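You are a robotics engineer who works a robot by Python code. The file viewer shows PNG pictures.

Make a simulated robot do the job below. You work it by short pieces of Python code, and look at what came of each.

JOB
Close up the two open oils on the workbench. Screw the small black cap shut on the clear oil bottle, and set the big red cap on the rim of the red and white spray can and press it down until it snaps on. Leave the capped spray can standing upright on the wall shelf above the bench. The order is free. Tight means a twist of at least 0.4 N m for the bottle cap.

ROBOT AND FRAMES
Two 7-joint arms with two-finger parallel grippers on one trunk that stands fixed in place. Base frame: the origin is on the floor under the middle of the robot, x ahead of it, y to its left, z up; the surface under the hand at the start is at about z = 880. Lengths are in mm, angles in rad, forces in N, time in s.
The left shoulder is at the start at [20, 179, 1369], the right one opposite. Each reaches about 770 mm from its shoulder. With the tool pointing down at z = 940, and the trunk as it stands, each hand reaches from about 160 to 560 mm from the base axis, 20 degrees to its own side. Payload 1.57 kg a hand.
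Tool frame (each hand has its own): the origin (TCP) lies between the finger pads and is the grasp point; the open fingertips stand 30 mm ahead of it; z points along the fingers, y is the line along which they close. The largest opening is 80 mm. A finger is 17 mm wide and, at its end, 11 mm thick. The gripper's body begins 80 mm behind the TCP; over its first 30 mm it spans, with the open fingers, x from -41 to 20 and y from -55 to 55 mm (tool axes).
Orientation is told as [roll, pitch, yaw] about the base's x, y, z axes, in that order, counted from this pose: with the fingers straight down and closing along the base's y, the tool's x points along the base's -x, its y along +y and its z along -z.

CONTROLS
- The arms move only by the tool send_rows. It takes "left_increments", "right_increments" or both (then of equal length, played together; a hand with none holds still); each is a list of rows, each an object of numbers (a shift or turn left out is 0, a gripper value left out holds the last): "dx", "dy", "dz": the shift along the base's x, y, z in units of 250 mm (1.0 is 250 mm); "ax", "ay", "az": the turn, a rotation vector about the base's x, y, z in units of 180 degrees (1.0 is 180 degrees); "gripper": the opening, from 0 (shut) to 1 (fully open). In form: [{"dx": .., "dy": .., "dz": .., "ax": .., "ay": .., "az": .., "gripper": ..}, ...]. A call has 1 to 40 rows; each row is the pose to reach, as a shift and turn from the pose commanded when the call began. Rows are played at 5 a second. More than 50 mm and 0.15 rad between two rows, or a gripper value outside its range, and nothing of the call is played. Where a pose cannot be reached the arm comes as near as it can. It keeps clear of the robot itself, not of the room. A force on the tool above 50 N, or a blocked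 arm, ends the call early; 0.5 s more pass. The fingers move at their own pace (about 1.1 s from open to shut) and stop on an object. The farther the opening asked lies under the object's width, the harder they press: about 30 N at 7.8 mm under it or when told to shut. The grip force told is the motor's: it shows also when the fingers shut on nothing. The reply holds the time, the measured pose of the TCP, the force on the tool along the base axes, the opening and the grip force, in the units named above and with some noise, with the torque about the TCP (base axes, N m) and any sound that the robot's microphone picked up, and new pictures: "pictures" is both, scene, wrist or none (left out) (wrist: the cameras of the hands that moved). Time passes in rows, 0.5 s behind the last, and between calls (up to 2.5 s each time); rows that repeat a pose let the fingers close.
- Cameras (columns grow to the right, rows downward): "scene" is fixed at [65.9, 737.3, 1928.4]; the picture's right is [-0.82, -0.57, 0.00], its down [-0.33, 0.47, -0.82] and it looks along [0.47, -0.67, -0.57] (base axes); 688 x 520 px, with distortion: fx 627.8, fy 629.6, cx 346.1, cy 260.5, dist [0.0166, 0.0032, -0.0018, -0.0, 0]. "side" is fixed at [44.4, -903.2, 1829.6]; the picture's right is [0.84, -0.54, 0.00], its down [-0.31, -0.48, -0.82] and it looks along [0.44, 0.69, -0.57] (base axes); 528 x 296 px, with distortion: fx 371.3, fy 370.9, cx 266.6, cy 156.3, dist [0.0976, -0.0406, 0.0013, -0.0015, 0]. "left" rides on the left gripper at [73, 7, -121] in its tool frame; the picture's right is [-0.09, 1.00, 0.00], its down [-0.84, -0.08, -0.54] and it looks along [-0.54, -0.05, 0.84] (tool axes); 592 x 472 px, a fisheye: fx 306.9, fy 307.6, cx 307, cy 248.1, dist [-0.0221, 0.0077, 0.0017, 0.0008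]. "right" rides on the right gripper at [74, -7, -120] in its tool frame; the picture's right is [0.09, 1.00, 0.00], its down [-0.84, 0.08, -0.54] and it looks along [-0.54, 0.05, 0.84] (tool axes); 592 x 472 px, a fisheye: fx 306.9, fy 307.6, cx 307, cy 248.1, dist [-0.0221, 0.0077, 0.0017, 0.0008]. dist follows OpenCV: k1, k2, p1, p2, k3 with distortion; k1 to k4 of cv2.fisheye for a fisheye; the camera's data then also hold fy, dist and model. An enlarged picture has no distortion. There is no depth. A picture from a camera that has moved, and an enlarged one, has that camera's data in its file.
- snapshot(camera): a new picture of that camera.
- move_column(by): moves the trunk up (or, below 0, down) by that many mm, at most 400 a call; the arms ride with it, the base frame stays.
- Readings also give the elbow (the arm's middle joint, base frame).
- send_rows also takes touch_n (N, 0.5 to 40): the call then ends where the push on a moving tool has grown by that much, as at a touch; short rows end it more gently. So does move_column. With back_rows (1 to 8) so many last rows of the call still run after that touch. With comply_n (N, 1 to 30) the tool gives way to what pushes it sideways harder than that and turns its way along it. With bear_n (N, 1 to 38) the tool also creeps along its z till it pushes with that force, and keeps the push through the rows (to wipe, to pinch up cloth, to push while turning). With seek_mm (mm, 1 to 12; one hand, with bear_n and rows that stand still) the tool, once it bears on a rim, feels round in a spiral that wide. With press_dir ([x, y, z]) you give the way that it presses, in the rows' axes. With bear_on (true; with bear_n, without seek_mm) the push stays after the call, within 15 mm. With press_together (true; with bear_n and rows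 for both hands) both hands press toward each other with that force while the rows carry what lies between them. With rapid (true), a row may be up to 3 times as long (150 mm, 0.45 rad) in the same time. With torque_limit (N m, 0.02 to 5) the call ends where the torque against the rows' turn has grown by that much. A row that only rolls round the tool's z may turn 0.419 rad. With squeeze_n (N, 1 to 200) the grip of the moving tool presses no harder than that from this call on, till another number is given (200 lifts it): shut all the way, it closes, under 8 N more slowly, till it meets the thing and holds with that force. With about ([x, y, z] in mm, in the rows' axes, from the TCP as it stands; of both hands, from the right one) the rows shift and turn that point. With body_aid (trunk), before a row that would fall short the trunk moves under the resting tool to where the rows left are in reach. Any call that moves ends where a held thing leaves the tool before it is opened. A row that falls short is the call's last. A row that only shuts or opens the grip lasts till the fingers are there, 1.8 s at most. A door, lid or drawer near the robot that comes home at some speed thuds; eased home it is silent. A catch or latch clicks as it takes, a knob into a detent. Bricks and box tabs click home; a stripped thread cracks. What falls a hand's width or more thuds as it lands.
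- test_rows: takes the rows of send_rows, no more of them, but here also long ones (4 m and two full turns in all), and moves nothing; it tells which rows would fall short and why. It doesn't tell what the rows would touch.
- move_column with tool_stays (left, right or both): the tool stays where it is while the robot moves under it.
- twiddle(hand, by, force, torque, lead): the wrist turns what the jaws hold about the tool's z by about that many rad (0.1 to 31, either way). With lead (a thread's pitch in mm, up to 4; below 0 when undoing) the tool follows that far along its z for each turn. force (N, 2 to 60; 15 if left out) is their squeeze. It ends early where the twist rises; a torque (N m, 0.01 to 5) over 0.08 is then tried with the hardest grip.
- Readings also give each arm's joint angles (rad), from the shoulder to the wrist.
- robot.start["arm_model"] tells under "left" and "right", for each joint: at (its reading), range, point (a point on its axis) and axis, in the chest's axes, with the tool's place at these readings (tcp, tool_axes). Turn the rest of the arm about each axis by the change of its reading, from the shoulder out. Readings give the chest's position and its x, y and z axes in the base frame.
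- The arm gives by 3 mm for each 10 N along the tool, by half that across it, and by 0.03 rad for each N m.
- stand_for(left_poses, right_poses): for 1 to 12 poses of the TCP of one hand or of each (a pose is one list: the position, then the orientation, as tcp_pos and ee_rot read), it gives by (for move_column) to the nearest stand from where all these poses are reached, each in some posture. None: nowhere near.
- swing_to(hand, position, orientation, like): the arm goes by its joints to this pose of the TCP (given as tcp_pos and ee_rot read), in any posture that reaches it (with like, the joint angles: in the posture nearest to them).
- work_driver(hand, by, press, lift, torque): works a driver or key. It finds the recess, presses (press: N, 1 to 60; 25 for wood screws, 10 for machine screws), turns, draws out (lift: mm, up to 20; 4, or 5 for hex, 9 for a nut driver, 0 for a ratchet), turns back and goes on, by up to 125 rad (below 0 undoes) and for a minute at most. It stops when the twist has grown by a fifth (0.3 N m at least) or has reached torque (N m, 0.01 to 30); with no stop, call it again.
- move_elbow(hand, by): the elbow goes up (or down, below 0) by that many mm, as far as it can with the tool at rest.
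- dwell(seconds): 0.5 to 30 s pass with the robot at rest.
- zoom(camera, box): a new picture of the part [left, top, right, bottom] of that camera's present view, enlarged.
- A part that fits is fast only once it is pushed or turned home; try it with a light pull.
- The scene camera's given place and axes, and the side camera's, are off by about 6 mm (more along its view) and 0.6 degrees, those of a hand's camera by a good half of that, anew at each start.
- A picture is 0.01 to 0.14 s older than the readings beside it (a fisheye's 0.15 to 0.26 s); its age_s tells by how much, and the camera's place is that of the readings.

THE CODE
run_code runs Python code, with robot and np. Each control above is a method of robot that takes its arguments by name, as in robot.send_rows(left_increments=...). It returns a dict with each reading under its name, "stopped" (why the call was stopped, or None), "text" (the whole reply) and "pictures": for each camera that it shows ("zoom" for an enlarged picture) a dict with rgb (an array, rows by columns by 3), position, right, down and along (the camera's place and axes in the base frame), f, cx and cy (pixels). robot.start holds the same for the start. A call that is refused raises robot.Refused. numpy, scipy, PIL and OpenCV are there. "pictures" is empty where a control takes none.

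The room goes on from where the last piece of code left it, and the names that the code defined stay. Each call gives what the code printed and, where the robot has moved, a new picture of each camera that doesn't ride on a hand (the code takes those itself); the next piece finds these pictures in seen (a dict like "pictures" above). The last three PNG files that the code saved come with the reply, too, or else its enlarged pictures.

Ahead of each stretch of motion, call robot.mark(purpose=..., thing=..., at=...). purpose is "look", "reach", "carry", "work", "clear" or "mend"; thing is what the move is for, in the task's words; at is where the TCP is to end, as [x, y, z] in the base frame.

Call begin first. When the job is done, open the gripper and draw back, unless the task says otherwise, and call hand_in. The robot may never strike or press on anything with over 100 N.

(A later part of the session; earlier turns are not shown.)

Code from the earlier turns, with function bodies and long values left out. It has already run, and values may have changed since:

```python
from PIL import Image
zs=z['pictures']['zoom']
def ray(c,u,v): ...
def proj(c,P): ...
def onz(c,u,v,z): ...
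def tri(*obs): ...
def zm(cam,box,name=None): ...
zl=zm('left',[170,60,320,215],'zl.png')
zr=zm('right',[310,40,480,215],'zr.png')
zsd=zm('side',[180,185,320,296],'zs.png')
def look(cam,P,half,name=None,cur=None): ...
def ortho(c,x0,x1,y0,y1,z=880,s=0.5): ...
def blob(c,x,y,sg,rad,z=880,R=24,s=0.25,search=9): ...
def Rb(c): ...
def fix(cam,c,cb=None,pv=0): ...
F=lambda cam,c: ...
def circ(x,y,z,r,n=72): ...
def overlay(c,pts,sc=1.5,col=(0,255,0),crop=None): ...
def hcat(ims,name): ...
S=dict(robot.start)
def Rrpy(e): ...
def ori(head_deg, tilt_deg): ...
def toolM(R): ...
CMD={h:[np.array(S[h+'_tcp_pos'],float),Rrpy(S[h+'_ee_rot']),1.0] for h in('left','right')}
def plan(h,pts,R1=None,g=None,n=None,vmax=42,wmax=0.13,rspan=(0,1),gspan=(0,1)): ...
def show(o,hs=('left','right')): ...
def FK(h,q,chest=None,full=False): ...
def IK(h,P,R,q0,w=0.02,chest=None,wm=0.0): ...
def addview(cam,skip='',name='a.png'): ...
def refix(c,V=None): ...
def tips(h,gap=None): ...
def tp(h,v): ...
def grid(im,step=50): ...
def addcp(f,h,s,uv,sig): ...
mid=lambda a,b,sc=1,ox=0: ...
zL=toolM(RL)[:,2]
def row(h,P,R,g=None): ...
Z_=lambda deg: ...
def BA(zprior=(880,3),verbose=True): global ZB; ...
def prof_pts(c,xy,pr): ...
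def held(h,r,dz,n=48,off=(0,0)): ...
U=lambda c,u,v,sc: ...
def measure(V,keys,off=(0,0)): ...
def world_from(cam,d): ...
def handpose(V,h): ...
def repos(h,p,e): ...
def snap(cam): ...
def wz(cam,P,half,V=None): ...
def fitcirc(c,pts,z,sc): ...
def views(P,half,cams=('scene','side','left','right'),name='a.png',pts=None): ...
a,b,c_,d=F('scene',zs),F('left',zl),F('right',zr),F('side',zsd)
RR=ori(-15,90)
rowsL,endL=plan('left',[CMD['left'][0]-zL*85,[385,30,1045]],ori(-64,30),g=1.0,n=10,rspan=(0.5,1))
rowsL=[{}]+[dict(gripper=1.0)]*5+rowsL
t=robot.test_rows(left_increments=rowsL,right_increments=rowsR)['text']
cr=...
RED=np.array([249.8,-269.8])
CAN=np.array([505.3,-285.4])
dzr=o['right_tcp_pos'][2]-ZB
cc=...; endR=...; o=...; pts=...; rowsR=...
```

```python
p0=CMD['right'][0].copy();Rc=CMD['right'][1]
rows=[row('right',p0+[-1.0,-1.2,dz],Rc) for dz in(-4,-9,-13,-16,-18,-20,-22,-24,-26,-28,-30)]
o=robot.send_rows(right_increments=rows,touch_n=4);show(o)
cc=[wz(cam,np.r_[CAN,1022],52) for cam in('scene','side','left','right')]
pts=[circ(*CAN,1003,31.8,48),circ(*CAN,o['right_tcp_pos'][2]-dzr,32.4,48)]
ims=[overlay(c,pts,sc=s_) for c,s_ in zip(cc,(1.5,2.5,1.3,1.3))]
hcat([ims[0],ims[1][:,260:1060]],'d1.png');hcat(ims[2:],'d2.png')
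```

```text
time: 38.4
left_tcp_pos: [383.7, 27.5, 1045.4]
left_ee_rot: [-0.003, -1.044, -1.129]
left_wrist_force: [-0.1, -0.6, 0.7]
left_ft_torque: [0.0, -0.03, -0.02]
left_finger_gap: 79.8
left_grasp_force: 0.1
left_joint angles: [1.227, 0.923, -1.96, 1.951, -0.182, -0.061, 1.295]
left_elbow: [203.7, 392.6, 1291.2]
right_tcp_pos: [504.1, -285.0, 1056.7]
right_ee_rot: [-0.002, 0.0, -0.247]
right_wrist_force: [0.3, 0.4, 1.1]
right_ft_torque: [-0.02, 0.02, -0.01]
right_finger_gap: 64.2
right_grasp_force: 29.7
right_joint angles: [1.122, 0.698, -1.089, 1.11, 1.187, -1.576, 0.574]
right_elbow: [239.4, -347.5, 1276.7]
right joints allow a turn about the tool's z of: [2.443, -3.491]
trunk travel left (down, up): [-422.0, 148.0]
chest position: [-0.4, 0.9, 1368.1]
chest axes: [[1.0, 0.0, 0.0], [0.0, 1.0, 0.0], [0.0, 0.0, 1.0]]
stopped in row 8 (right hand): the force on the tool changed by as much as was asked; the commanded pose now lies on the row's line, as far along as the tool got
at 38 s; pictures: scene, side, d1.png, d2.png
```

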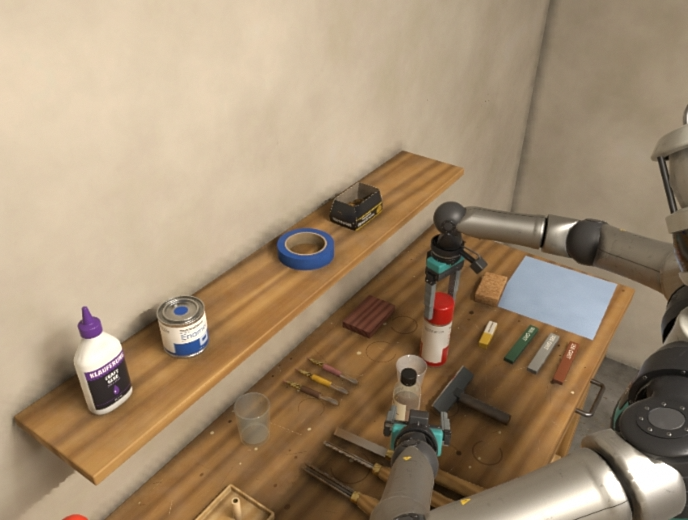

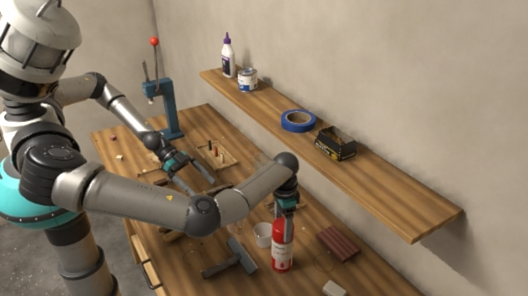

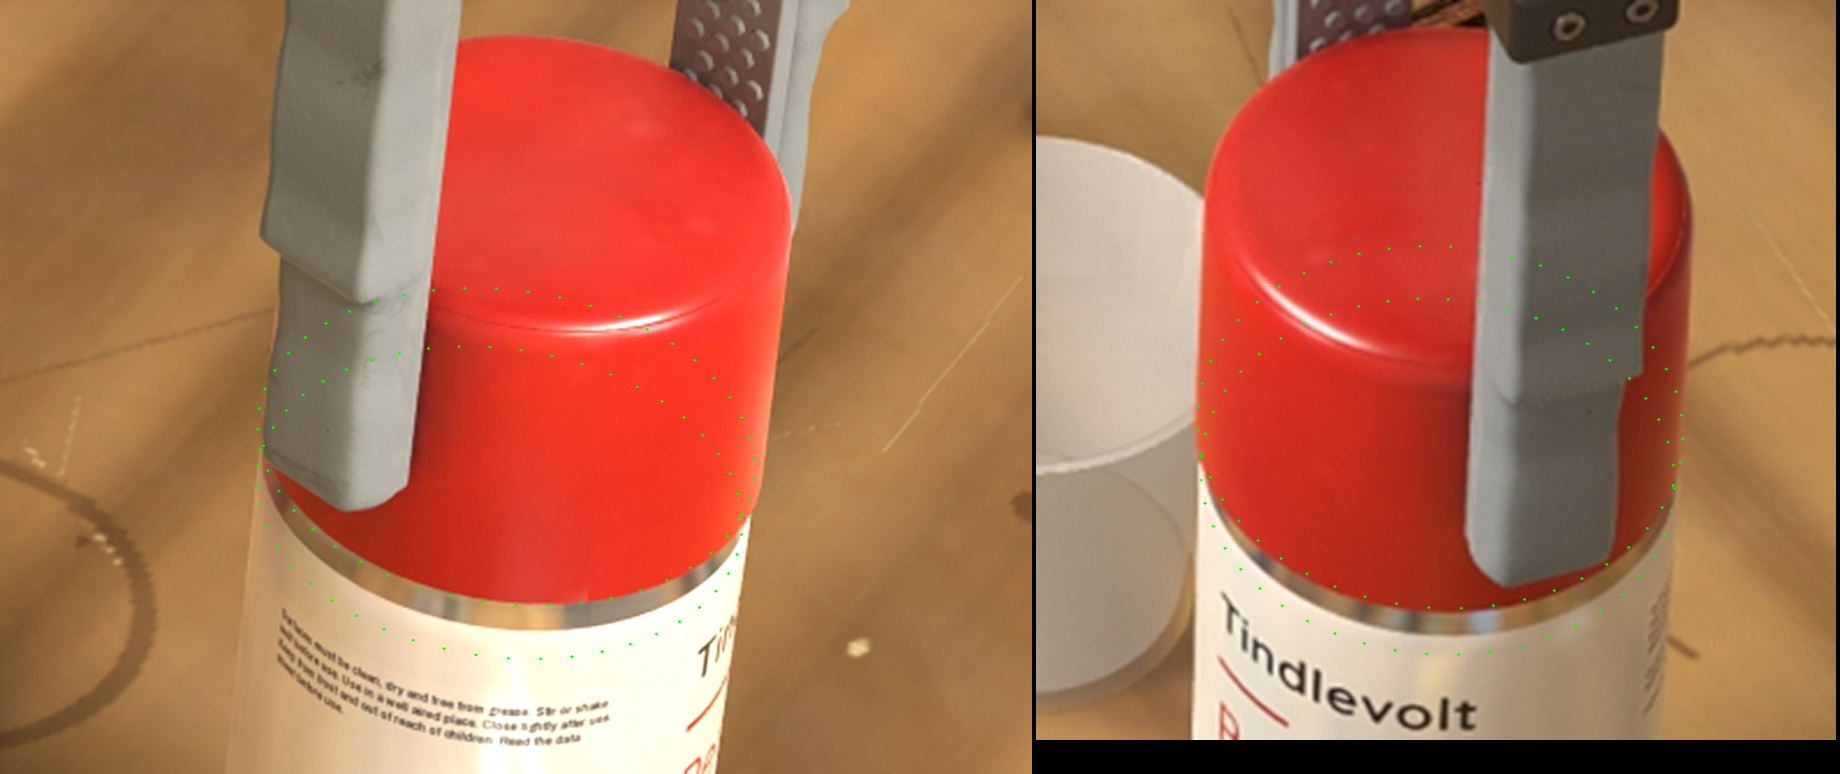

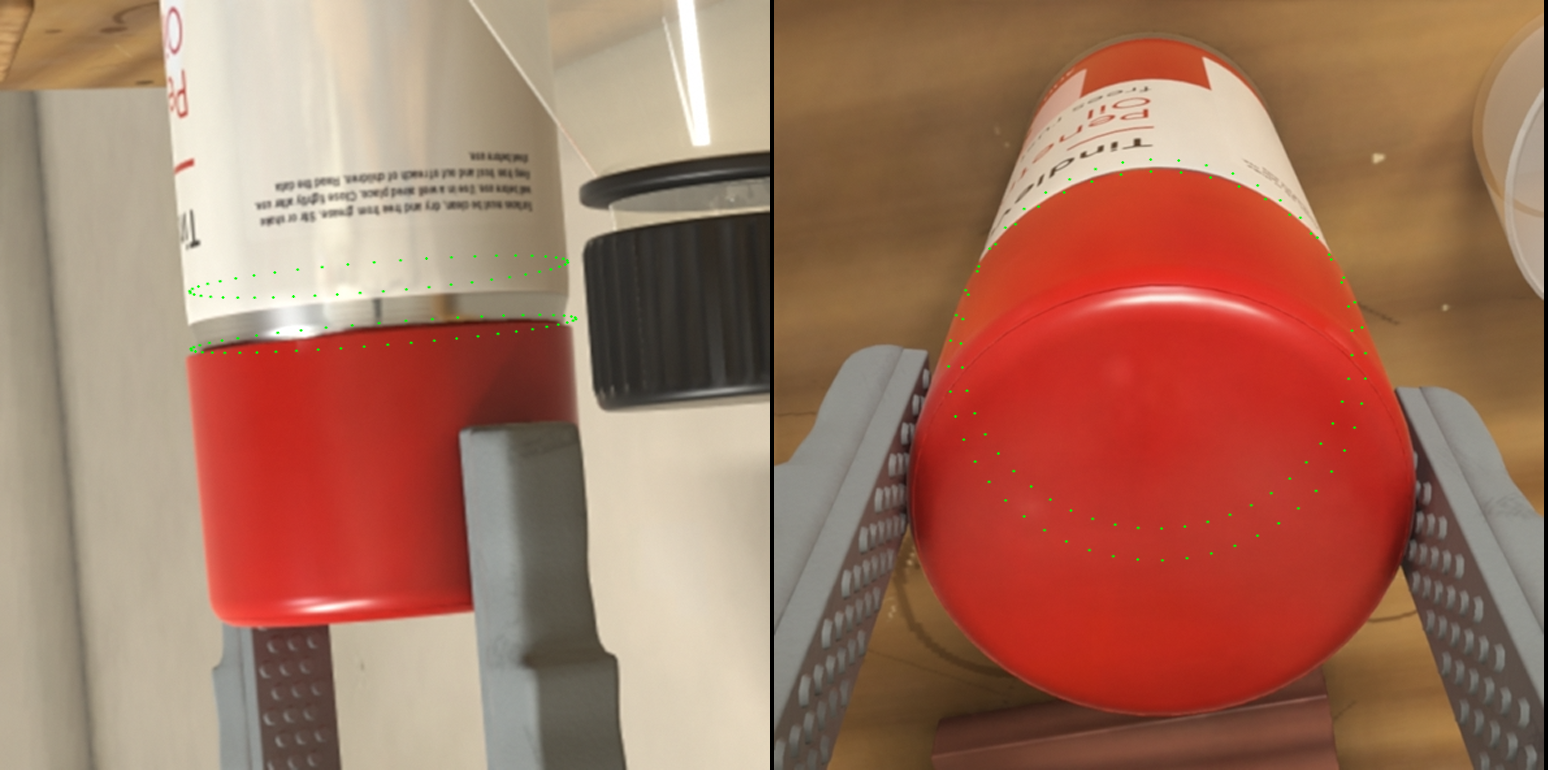

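```python
rows=[dict(dz=float(-d_/250)) for d_ in(2,4,6,8,10,11.5,13,14.5,16,17)]
robot.mark(purpose='work',thing='big red cap',at=[504.1,-285,1052])
o=robot.send_rows(right_increments=rows,touch_n=34);show(o)
cc=[wz(cam,np.r_[CAN,1022],52) for cam in('scene','side','left','right')]
ims=[overlay(c,[],sc=s_) for c,s_ in zip(cc,(1.5,2.5,1.3,1.3))]
hcat([ims[0],ims[1][:,260:1060]],'d1.png');hcat(ims[2:],'d2.png')
```

```text
time: 40.6
left_tcp_pos: [382.4, 28.1, 1045.6]
left_ee_rot: [0.0, -1.047, -1.133]
left_wrist_force: [-0.1, 0.2, 0.5]
left_ft_torque: [-0.02, 0.03, 0.01]
left_finger_gap: 79.8
left_grasp_force: 0.1
left_joint angles: [1.227, 0.923, -1.958, 1.95, -0.182, -0.061, 1.295]
left_elbow: [201.3, 395.1, 1293.1]
right_tcp_pos: [505.1, -286.0, 1055.9]
right_ee_rot: [-0.002, -0.004, -0.247]
right_wrist_force: [-3.7, 0.0, 28.7]
right_ft_torque: [-0.09, 0.32, 0.02]
right_finger_gap: 64.2
right_grasp_force: 29.2
right_joint angles: [1.121, 0.688, -1.086, 1.087, 1.18, -1.569, 0.56]
right_elbow: [244.7, -343.4, 1278.2]
right joints allow a turn about the tool's z of: [2.443, -3.491]
trunk travel left (down, up): [-422.0, 148.0]
chest position: [-3.5, 0.7, 1368.8]
chest axes: [[1.0, 0.0, 0.0021], [0.0, 1.0, -0.0009], [-0.0021, 0.0009, 1.0]]
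heard: snap
at 41 s; pictures: scene, side, d1.png, d2.png
```

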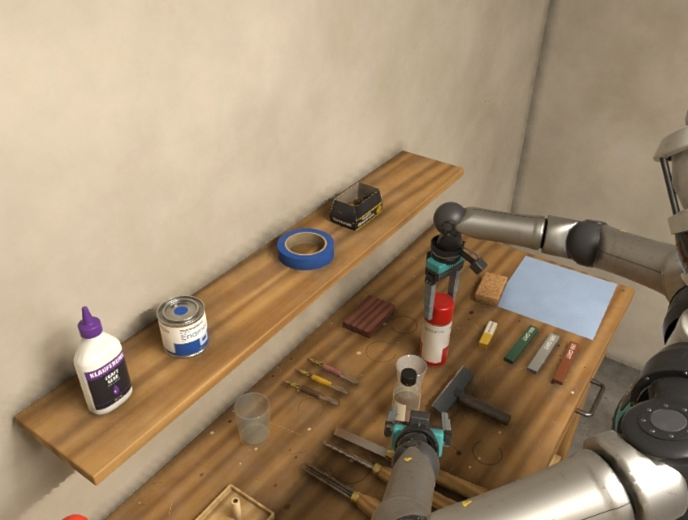

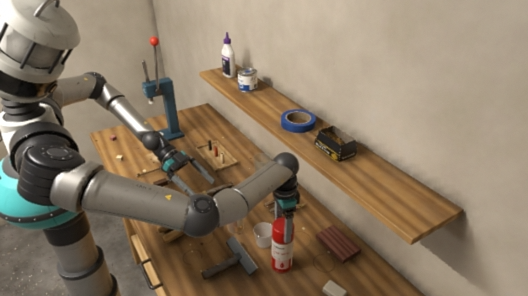

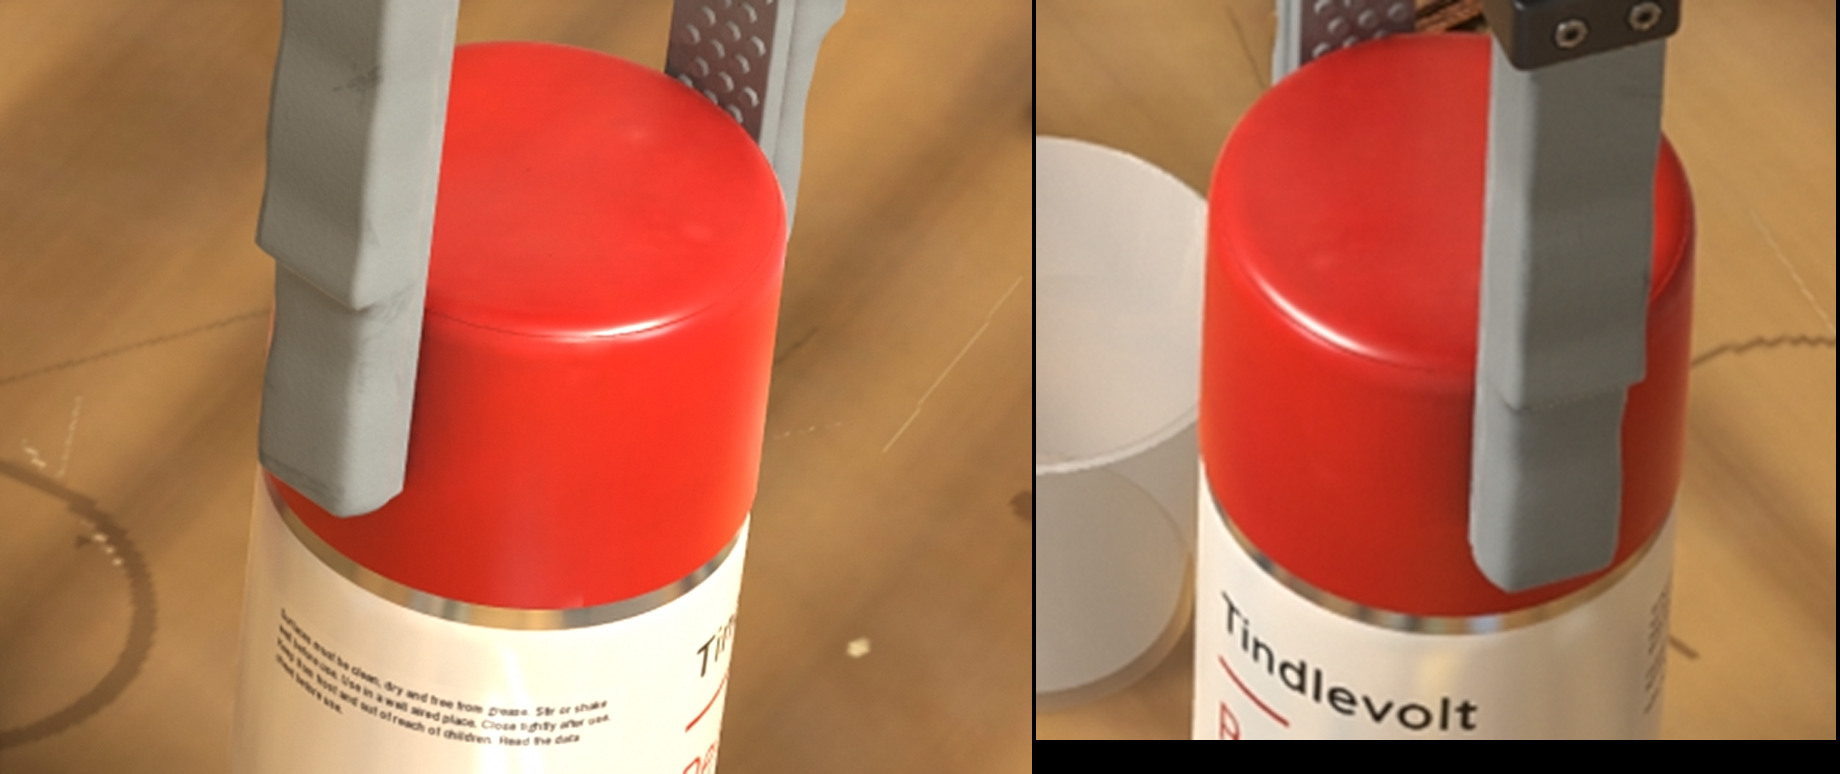

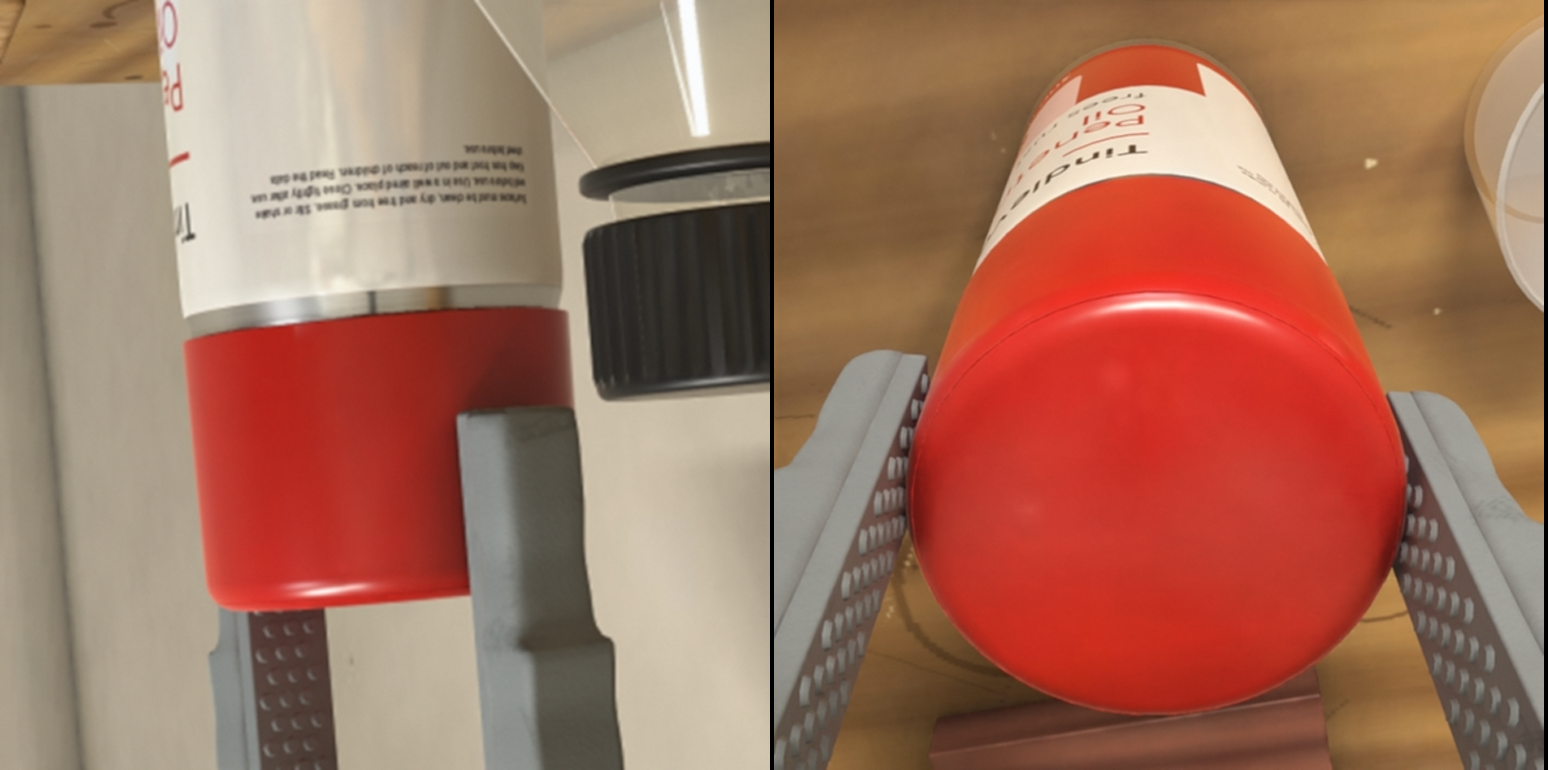

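```python
rows=[dict(dz=float(d_/250)) for d_ in(8,15,19,21,21,21)]
robot.mark(purpose='work',thing='big red cap',at=[504.1,-285,1059])
o=robot.send_rows(right_increments=rows);show(o)
cc=[wz(cam,np.r_[CAN,968],105) for cam in('scene','side')]
hcat([overlay(c,[circ(*CAN,ZB,31.8)],sc=s_) for c,s_ in zip(cc,(1.4,2.2))],'e1.png')
```

```text
time: 41.9
left_tcp_pos: [384.5, 27.7, 1044.3]
left_ee_rot: [-0.002, -1.045, -1.129]
left_wrist_force: [0.4, 0.7, 0.1]
left_mean force: [0.32, -0.09, 0.02]
left_ft_torque: [0.0, 0.0, -0.01]
left_finger_gap: 79.8
left_grasp_force: 0.0
left_joint angles: [1.229, 0.923, -1.96, 1.951, -0.18, -0.061, 1.295]
left_elbow: [204.0, 396.2, 1293.1]
right_tcp_pos: [504.1, -286.2, 1060.4]
right_ee_rot: [-0.004, 0.001, -0.245]
right_wrist_force: [0.6, 0.2, -2.8]
right_mean force: [0.01, 0.17, -2.9]
right_ft_torque: [0.0, 0.03, -0.01]
right_finger_gap: 63.8
right_grasp_force: 29.7
right_joint angles: [1.122, 0.702, -1.079, 1.117, 1.183, -1.588, 0.574]
right_elbow: [241.9, -347.9, 1276.7]
right joints allow a turn about the tool's z of: [2.443, -3.491]
trunk travel left (down, up): [-422.0, 148.0]
chest position: [-0.1, -1.4, 1369.1]
chest axes: [[1.0, 0.0, -0.0002], [0.0, 1.0, 0.0001], [0.0002, -0.0001, 1.0]]
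at 42 s; pictures: scene, side
```

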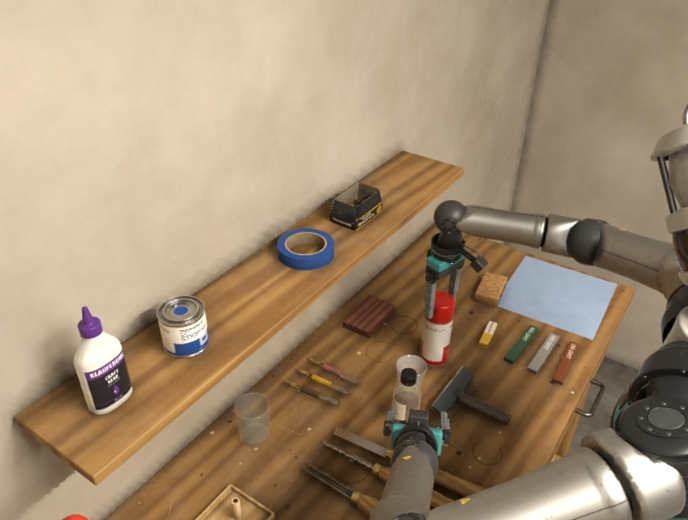

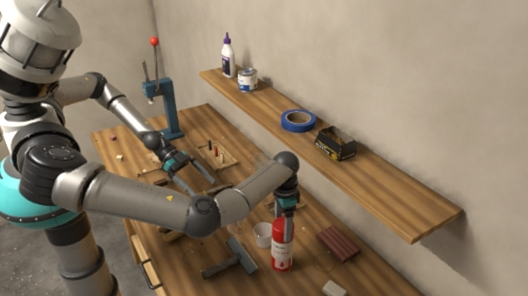

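View /workdir/runs/start0/e1.png

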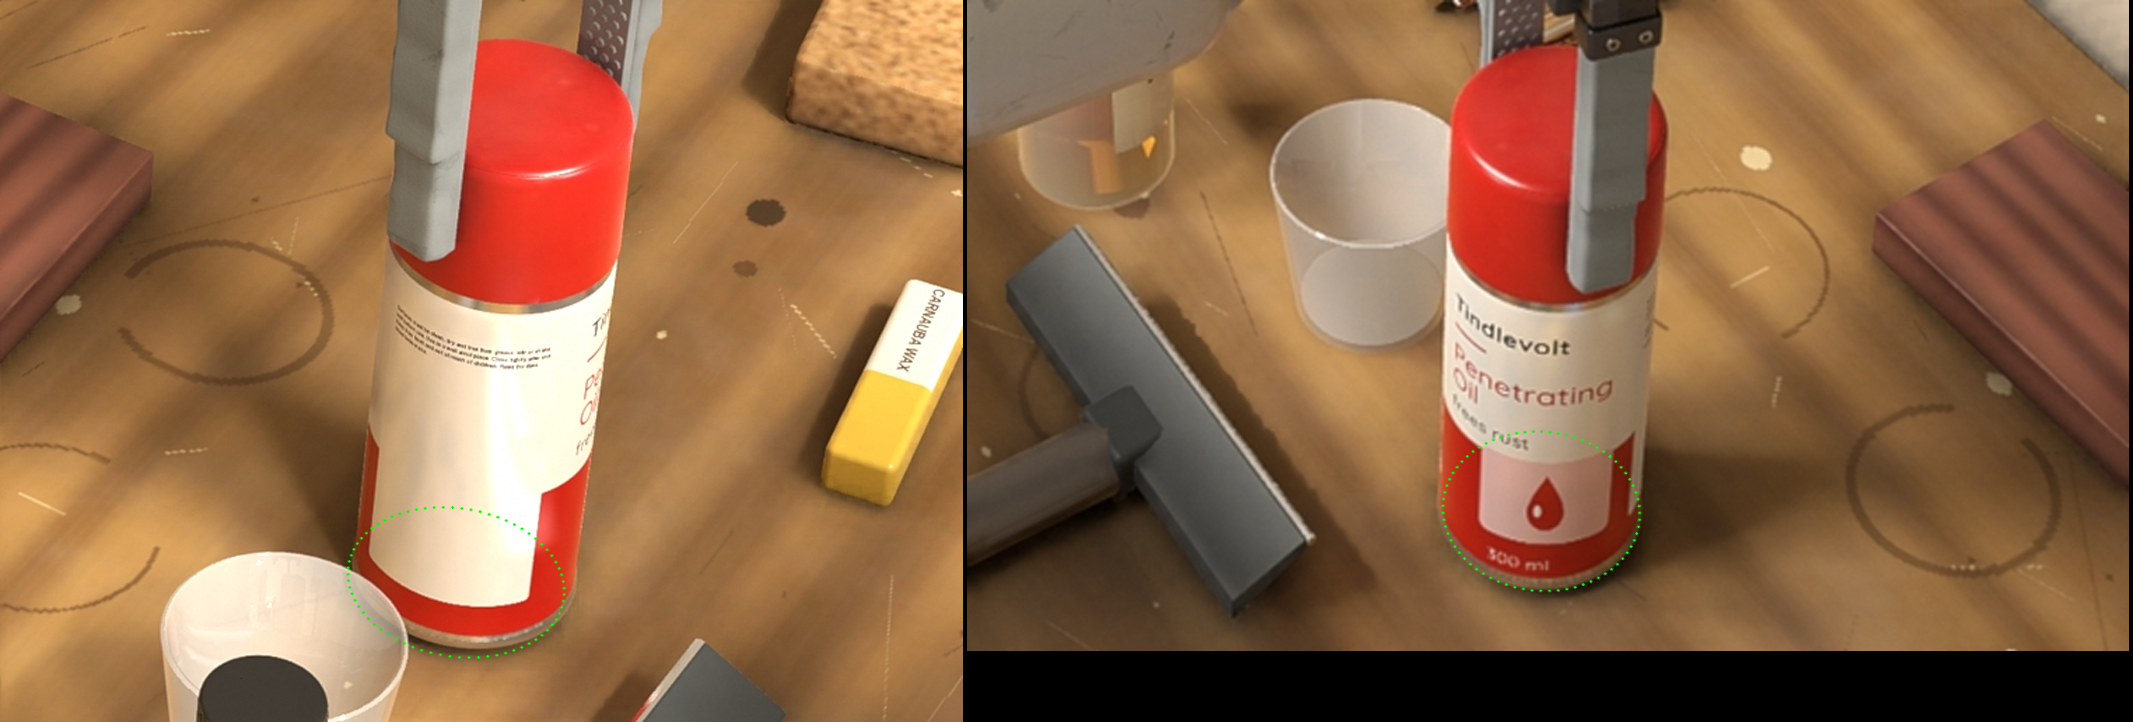

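```python
cl=wz('left',np.r_[CAN,968],105);cl2=wz('left',np.r_[CAN,1022],52)
hcat([overlay(cl,[prof_pts(cl,CAN,[(886,31.8),(1012,31.8)]),prof_pts(cl,CAN,[(1016,32.4),(1058,32)])],sc=1.6)[::-1,::-1],overlay(cl2,[],sc=1.3)],'e2.png')
cr_=wz('right',np.r_[CAN,1022],52);Image.fromarray(overlay(cr_,[circ(*CAN,ZB+4,31.8)],sc=1.3)).save('e3.png')
```

```text
at 42 s; pictures: e2.png, e3.png
```

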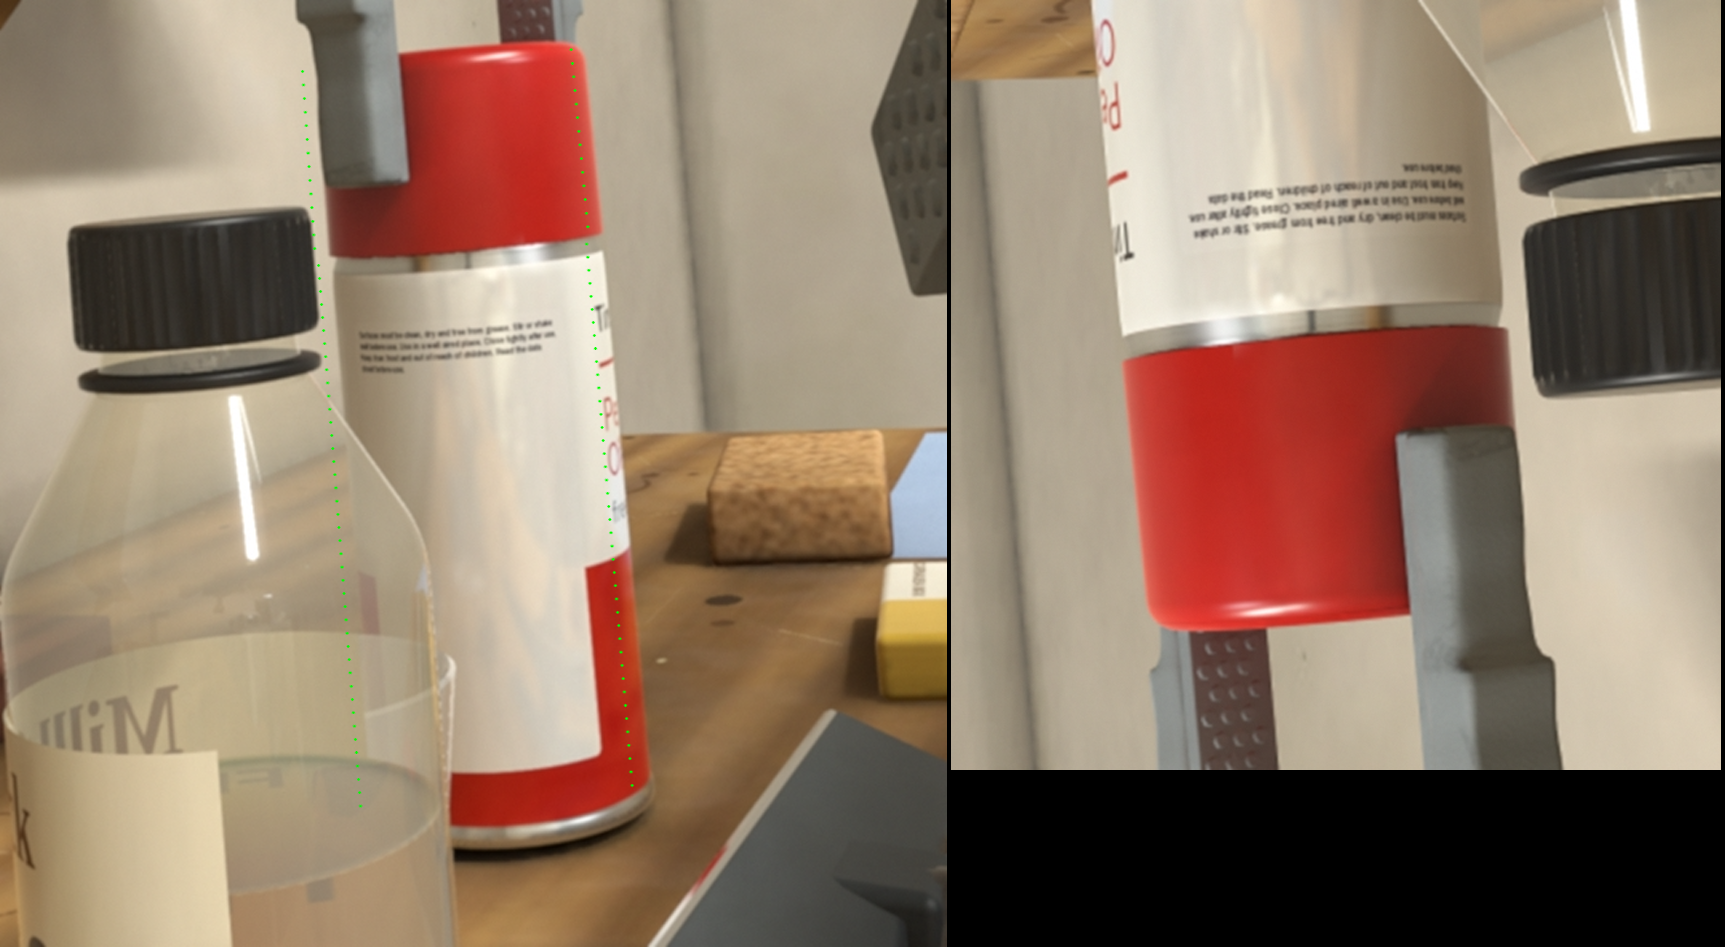

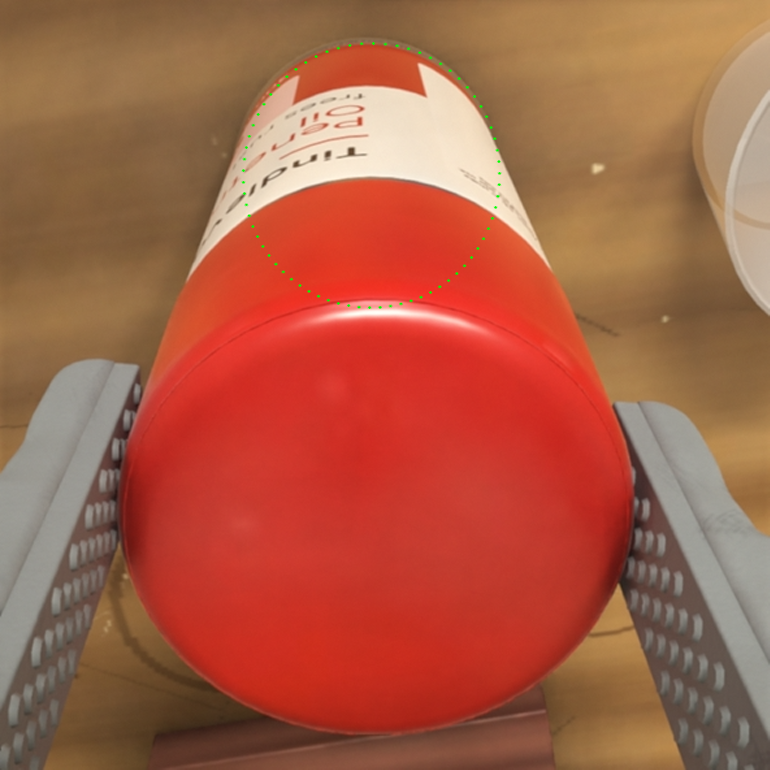

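```python
CMD['right']=[np.array([504.3,-286.6,1060.8]),RR,0]
CAN=np.array([504.2,-286.6])
def pivot_rows(n=11):
    rows=[];t=np.arange(1,n+1)/n;a=0.22;v=1/(1-a)
    s=np.where(t<a,v*t*t/(2*a),np.where(t>1-a,1-v*(1-t)**2/(2*a),v*(t-a/2)))
    for u in s:
        R=ori(-15,90-60*u);P=np.r_[CAN,1045.5-(1045.5-973)*u]-toolM(R)[:,2]*10
        rows.append(row('right',P,R,1.0))
    return rows,[P,R,1.0]
rows,e=pivot_rows();RS=e[1];GS=e[0];print(GS)
SH=np.array([692,-405.]);offS=GS-np.r_[CAN,ZB]
tr=rows+[row('right',np.array(p)+offS,RS,0.8) for p in([504,-290,1000],[510,-345,1260],[*SH,1260],[*SH,1215])]+[row('right',np.r_[SH,1218]+offS-toolM(RS)[:,2]*130,RS,1.0)]
print(robot.test_rows(right_increments=tr)['text'])
sh=[wz(cam,[660,-597,1215],70) for cam in('scene','side')]
edge=np.array([[x,-597,1219] for x in range(621,800,5)]+[[621,y,1219] for y in range(-597,-400,5)])
hcat([overlay(c,[edge],sc=s_) for c,s_ in zip(sh,(1.2,2))],'s1.png')
```

```text
[ 495.835 -284.359  978.   ]
every row is in reach
at 42 s; pictures: scene, side, s1.png
```

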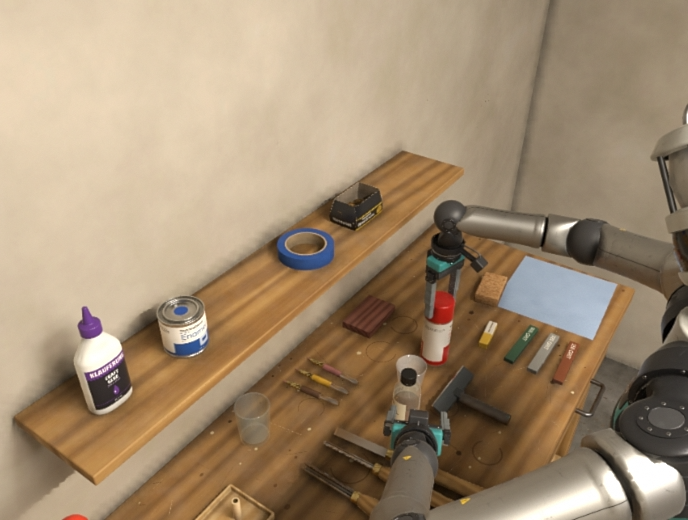

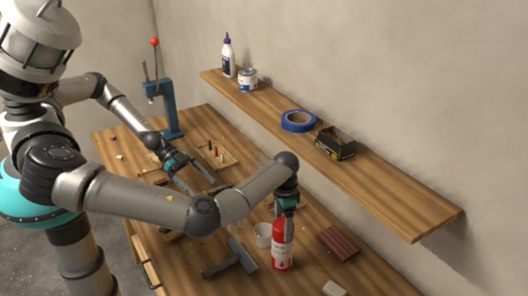

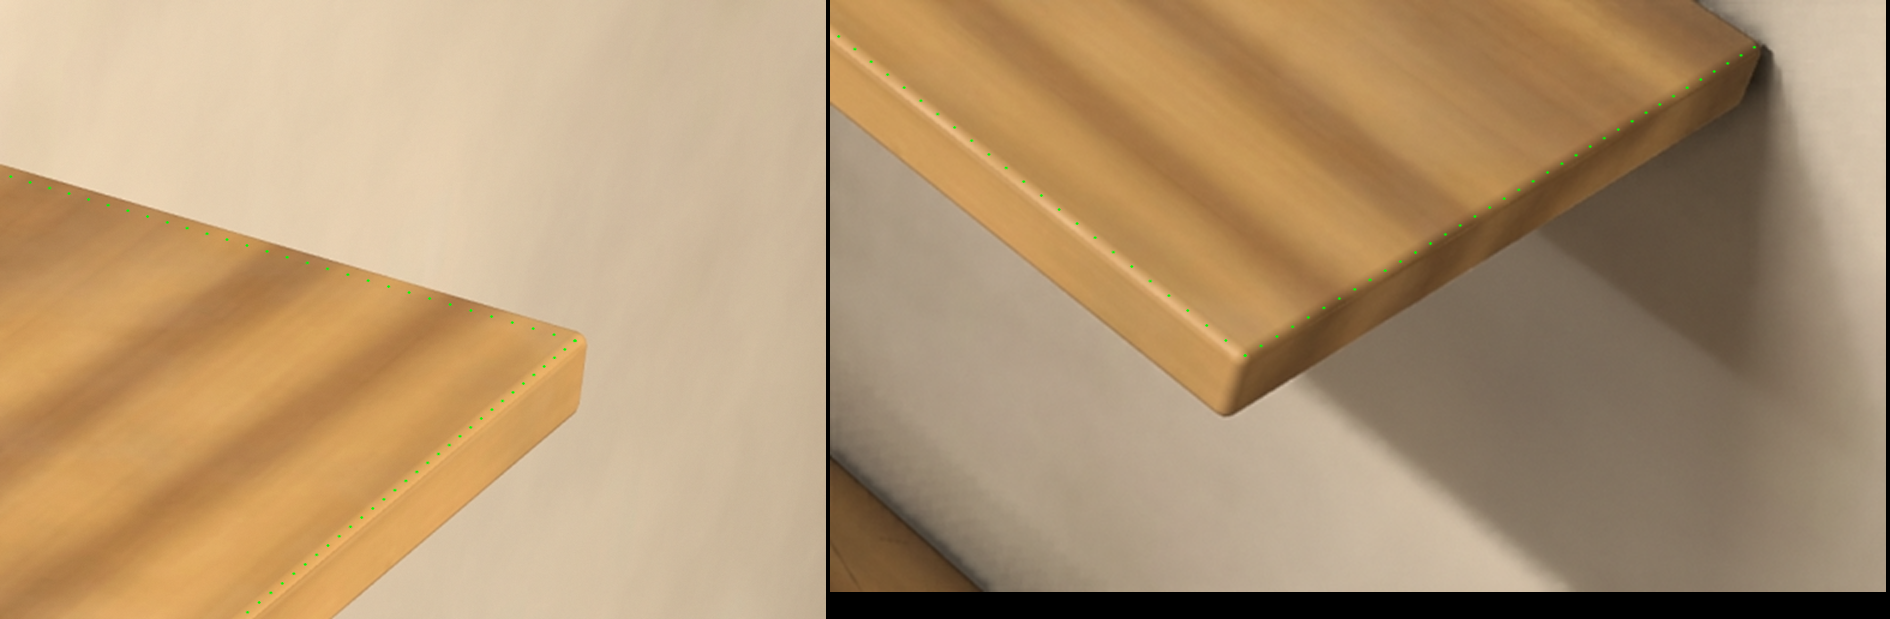

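```python
robot.mark(purpose='clear',thing='big red cap',at=[504.3,-286.6,1055.5])
o=robot.send_rows(right_increments=[dict(dz=-3/250),dict(dz=-5.5/250),dict(dz=-5.5/250,gripper=1.0)]);S.update(o)
print(o['right_tcp_pos'],o['right_finger_gap'],o['right_wrist_force'],o['stopped'],o.get('heard'))
CMD['right'][0]=CMD['right'][0]-[0,0,5.5]
if o['right_finger_gap']>78 and not o['stopped']:
    rows,e=pivot_rows(13)
    robot.mark(purpose='reach',thing='capped spray can',at=[float(v) for v in GS])
    o=robot.send_rows(right_increments=rows);show(o);CMD['right']=e
cc=[wz(cam,np.r_[CAN,968],110) for cam in('scene','left','right')]
hcat([overlay(c,[circ(*CAN,ZB,31.8),circ(*CAN,1012,32.4)],sc=1.2) for c in cc],'f1.png')
```

```text
[503.9, -286.2, 1057.7] 80.2 [-0.5, 0.6, -0.9] None None
time: 45.7
left_tcp_pos: [384.3, 27.7, 1044.1]
left_ee_rot: [0.0, -1.045, -1.129]
left_wrist_force: [0.3, -0.2, 0.0]
left_ft_torque: [-0.01, -0.02, 0.02]
left_finger_gap: 79.8
left_grasp_force: 0.0
left_joint angles: [1.227, 0.923, -1.958, 1.95, -0.182, -0.061, 1.293]
left_elbow: [201.8, 395.9, 1293.2]
right_tcp_pos: [496.0, -284.6, 979.2]
right_ee_rot: [-0.022, -1.042, -0.241]
right_wrist_force: [-0.8, 0.0, -0.7]
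right_ft_torque: [0.03, -0.01, -0.01]
right_finger_gap: 80.2
right_grasp_force: 0.1
right_joint angles: [0.483, 0.885, -1.107, 1.669, -0.286, -0.923, 1.621]
right_elbow: [124.9, -390.8, 1196.1]
right joints allow a turn about the tool's z of: [3.142, -5.411]
trunk travel left (down, up): [-422.0, 148.0]
chest position: [-0.3, -1.2, 1369.4]
chest axes: [[1.0, 0.0, 0.0], [0.0, 1.0, 0.0], [0.0, 0.0, 1.0]]
at 46 s; pictures: scene, side
```

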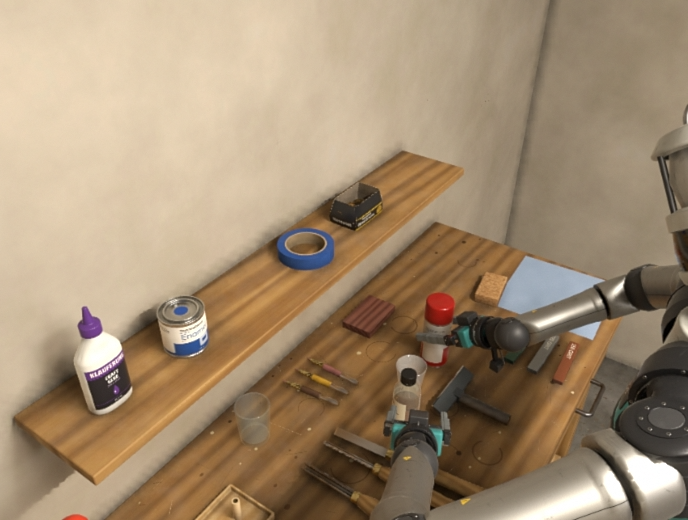

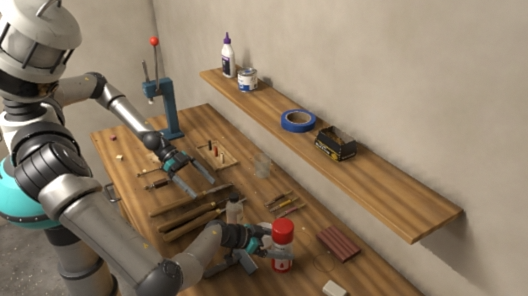

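View /workdir/runs/start0/f1.png

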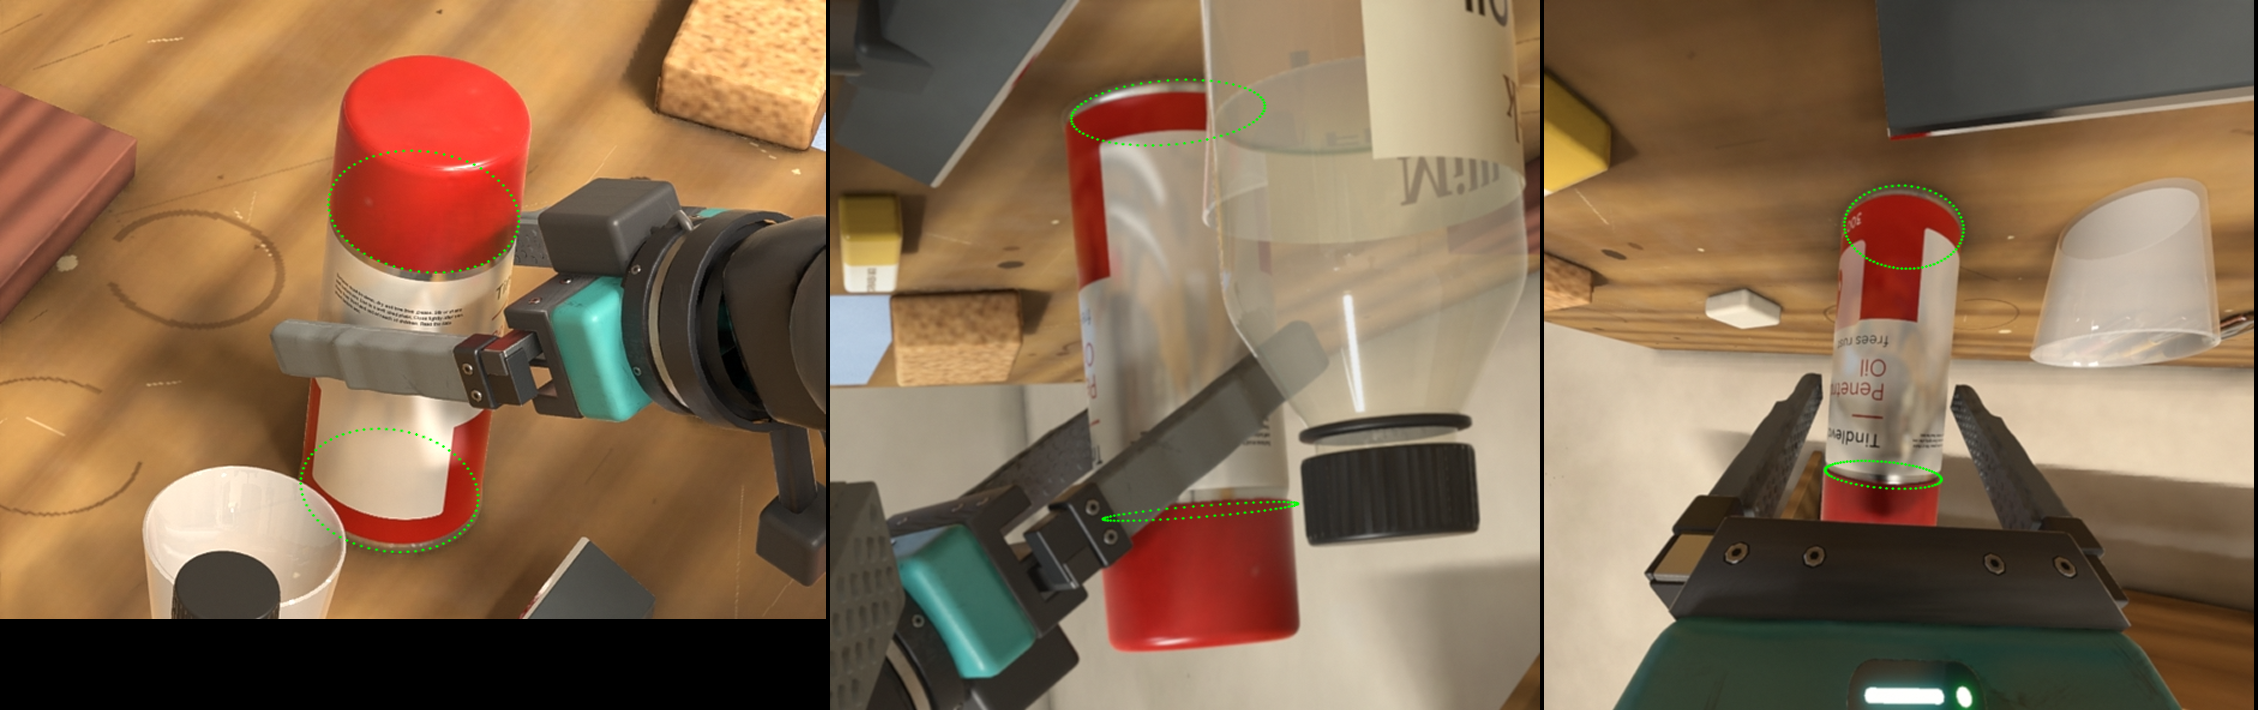

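```python
o=robot.send_rows(right_increments=[dict(gripper=0.0)]);S.update(o)
print(o['right_tcp_pos'],o['right_finger_gap'],o['right_grasp_force'],o['right_wrist_force'],o['stopped'])
CMD['right'][2]=0
pts=[np.array(p,float)+offS for p in([503,-288,1020],[505,-350,1268],[*SH,1275],[*SH,1233])]
rowsR,endR=plan('right',pts,vmax=38)
Pb=np.array([CMD['right'][0]+250*np.array([r_['dx'],r_['dy'],r_['dz']])-offS for r_ in rowsR]);print(Pb.round())
clear=min(np.hypot(max(0,620-(p[0]+33)),max(0,p[2]-1221)) for p in Pb[:-3]);print('clear',clear)
t=robot.test_rows(right_increments=rowsR)['text'];print(t)
if clear>25 and t.startswith('every') and 58<o['right_finger_gap']<67:
    robot.mark(purpose='carry',thing='capped spray can',at=[float(v) for v in np.r_[SH,1220]+offS])
    o=robot.send_rows(right_increments=rowsR);show(o);CMD['right']=endR
    cc=[wz(cam,np.r_[SH,1300],125) for cam in('scene','side','right')]
    hcat([overlay(c,[circ(*SH,1220,31.8),prof_pts(c,SH,[(1233,32),(1405,32)])],sc=s_) for c,s_ in zip(cc,(1.1,1.6,1))],'g1.png')
```

```text
[495.7, -284.7, 978.5] 65.5 29.7 [-0.2, 0.7, -0.6] None
[[ 504. -287.  886.]
 [ 504. -287.  898.]
 [ 504. -288.  919.]
 [ 504. -289.  948.]
 [ 504. -292.  984.]
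 [ 504. -296. 1020.]
 [ 504. -301. 1056.]
 [ 504. -307. 1092.]
 [ 504. -315. 1128.]
 [ 505. -324. 1163.]
 [ 510. -334. 1198.]
 [ 523. -346. 1230.]
 [ 546. -358. 1255.]
 [ 577. -371. 1269.]
 [ 612. -381. 1272.]
 [ 646. -391. 1270.]
 [ 673. -399. 1262.]
 [ 688. -404. 1249.]
 [ 692. -405. 1237.]
 [ 692. -405. 1233.]]
clear 40.80505167404226
every row is in reach
time: 51.2
left_tcp_pos: [384.5, 27.7, 1043.9]
left_ee_rot: [-0.002, -1.045, -1.129]
left_wrist_force: [1.3, 0.0, 0.2]
left_ft_torque: [0.01, 0.01, -0.02]
left_finger_gap: 79.8
left_grasp_force: 0.1
left_joint angles: [1.241, 0.925, -1.967, 1.958, -0.176, -0.065, 1.297]
left_elbow: [201.1, 397.4, 1291.8]
right_tcp_pos: [681.3, -402.5, 1328.5]
right_ee_rot: [-0.03, -1.045, -0.232]
right_wrist_force: [-0.4, -0.1, -3.5]
right_ft_torque: [0.01, 0.04, 0.01]
right_finger_gap: 65.5
right_grasp_force: 30.1
right_joint angles: [1.395, 0.721, -0.857, 0.967, 0.712, -0.983, 0.391]
right_elbow: [251.4, -355.5, 1343.4]
right joints allow a turn about the tool's z of: [3.84, -3.665]
trunk travel left (down, up): [-422.0, 148.0]
chest position: [-0.1, 0.3, 1366.1]
chest axes: [[1.0, 0.0, -0.0002], [0.0, 1.0, 0.0001], [0.0002, -0.0001, 1.0]]
at 51 s; pictures: scene, side
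```

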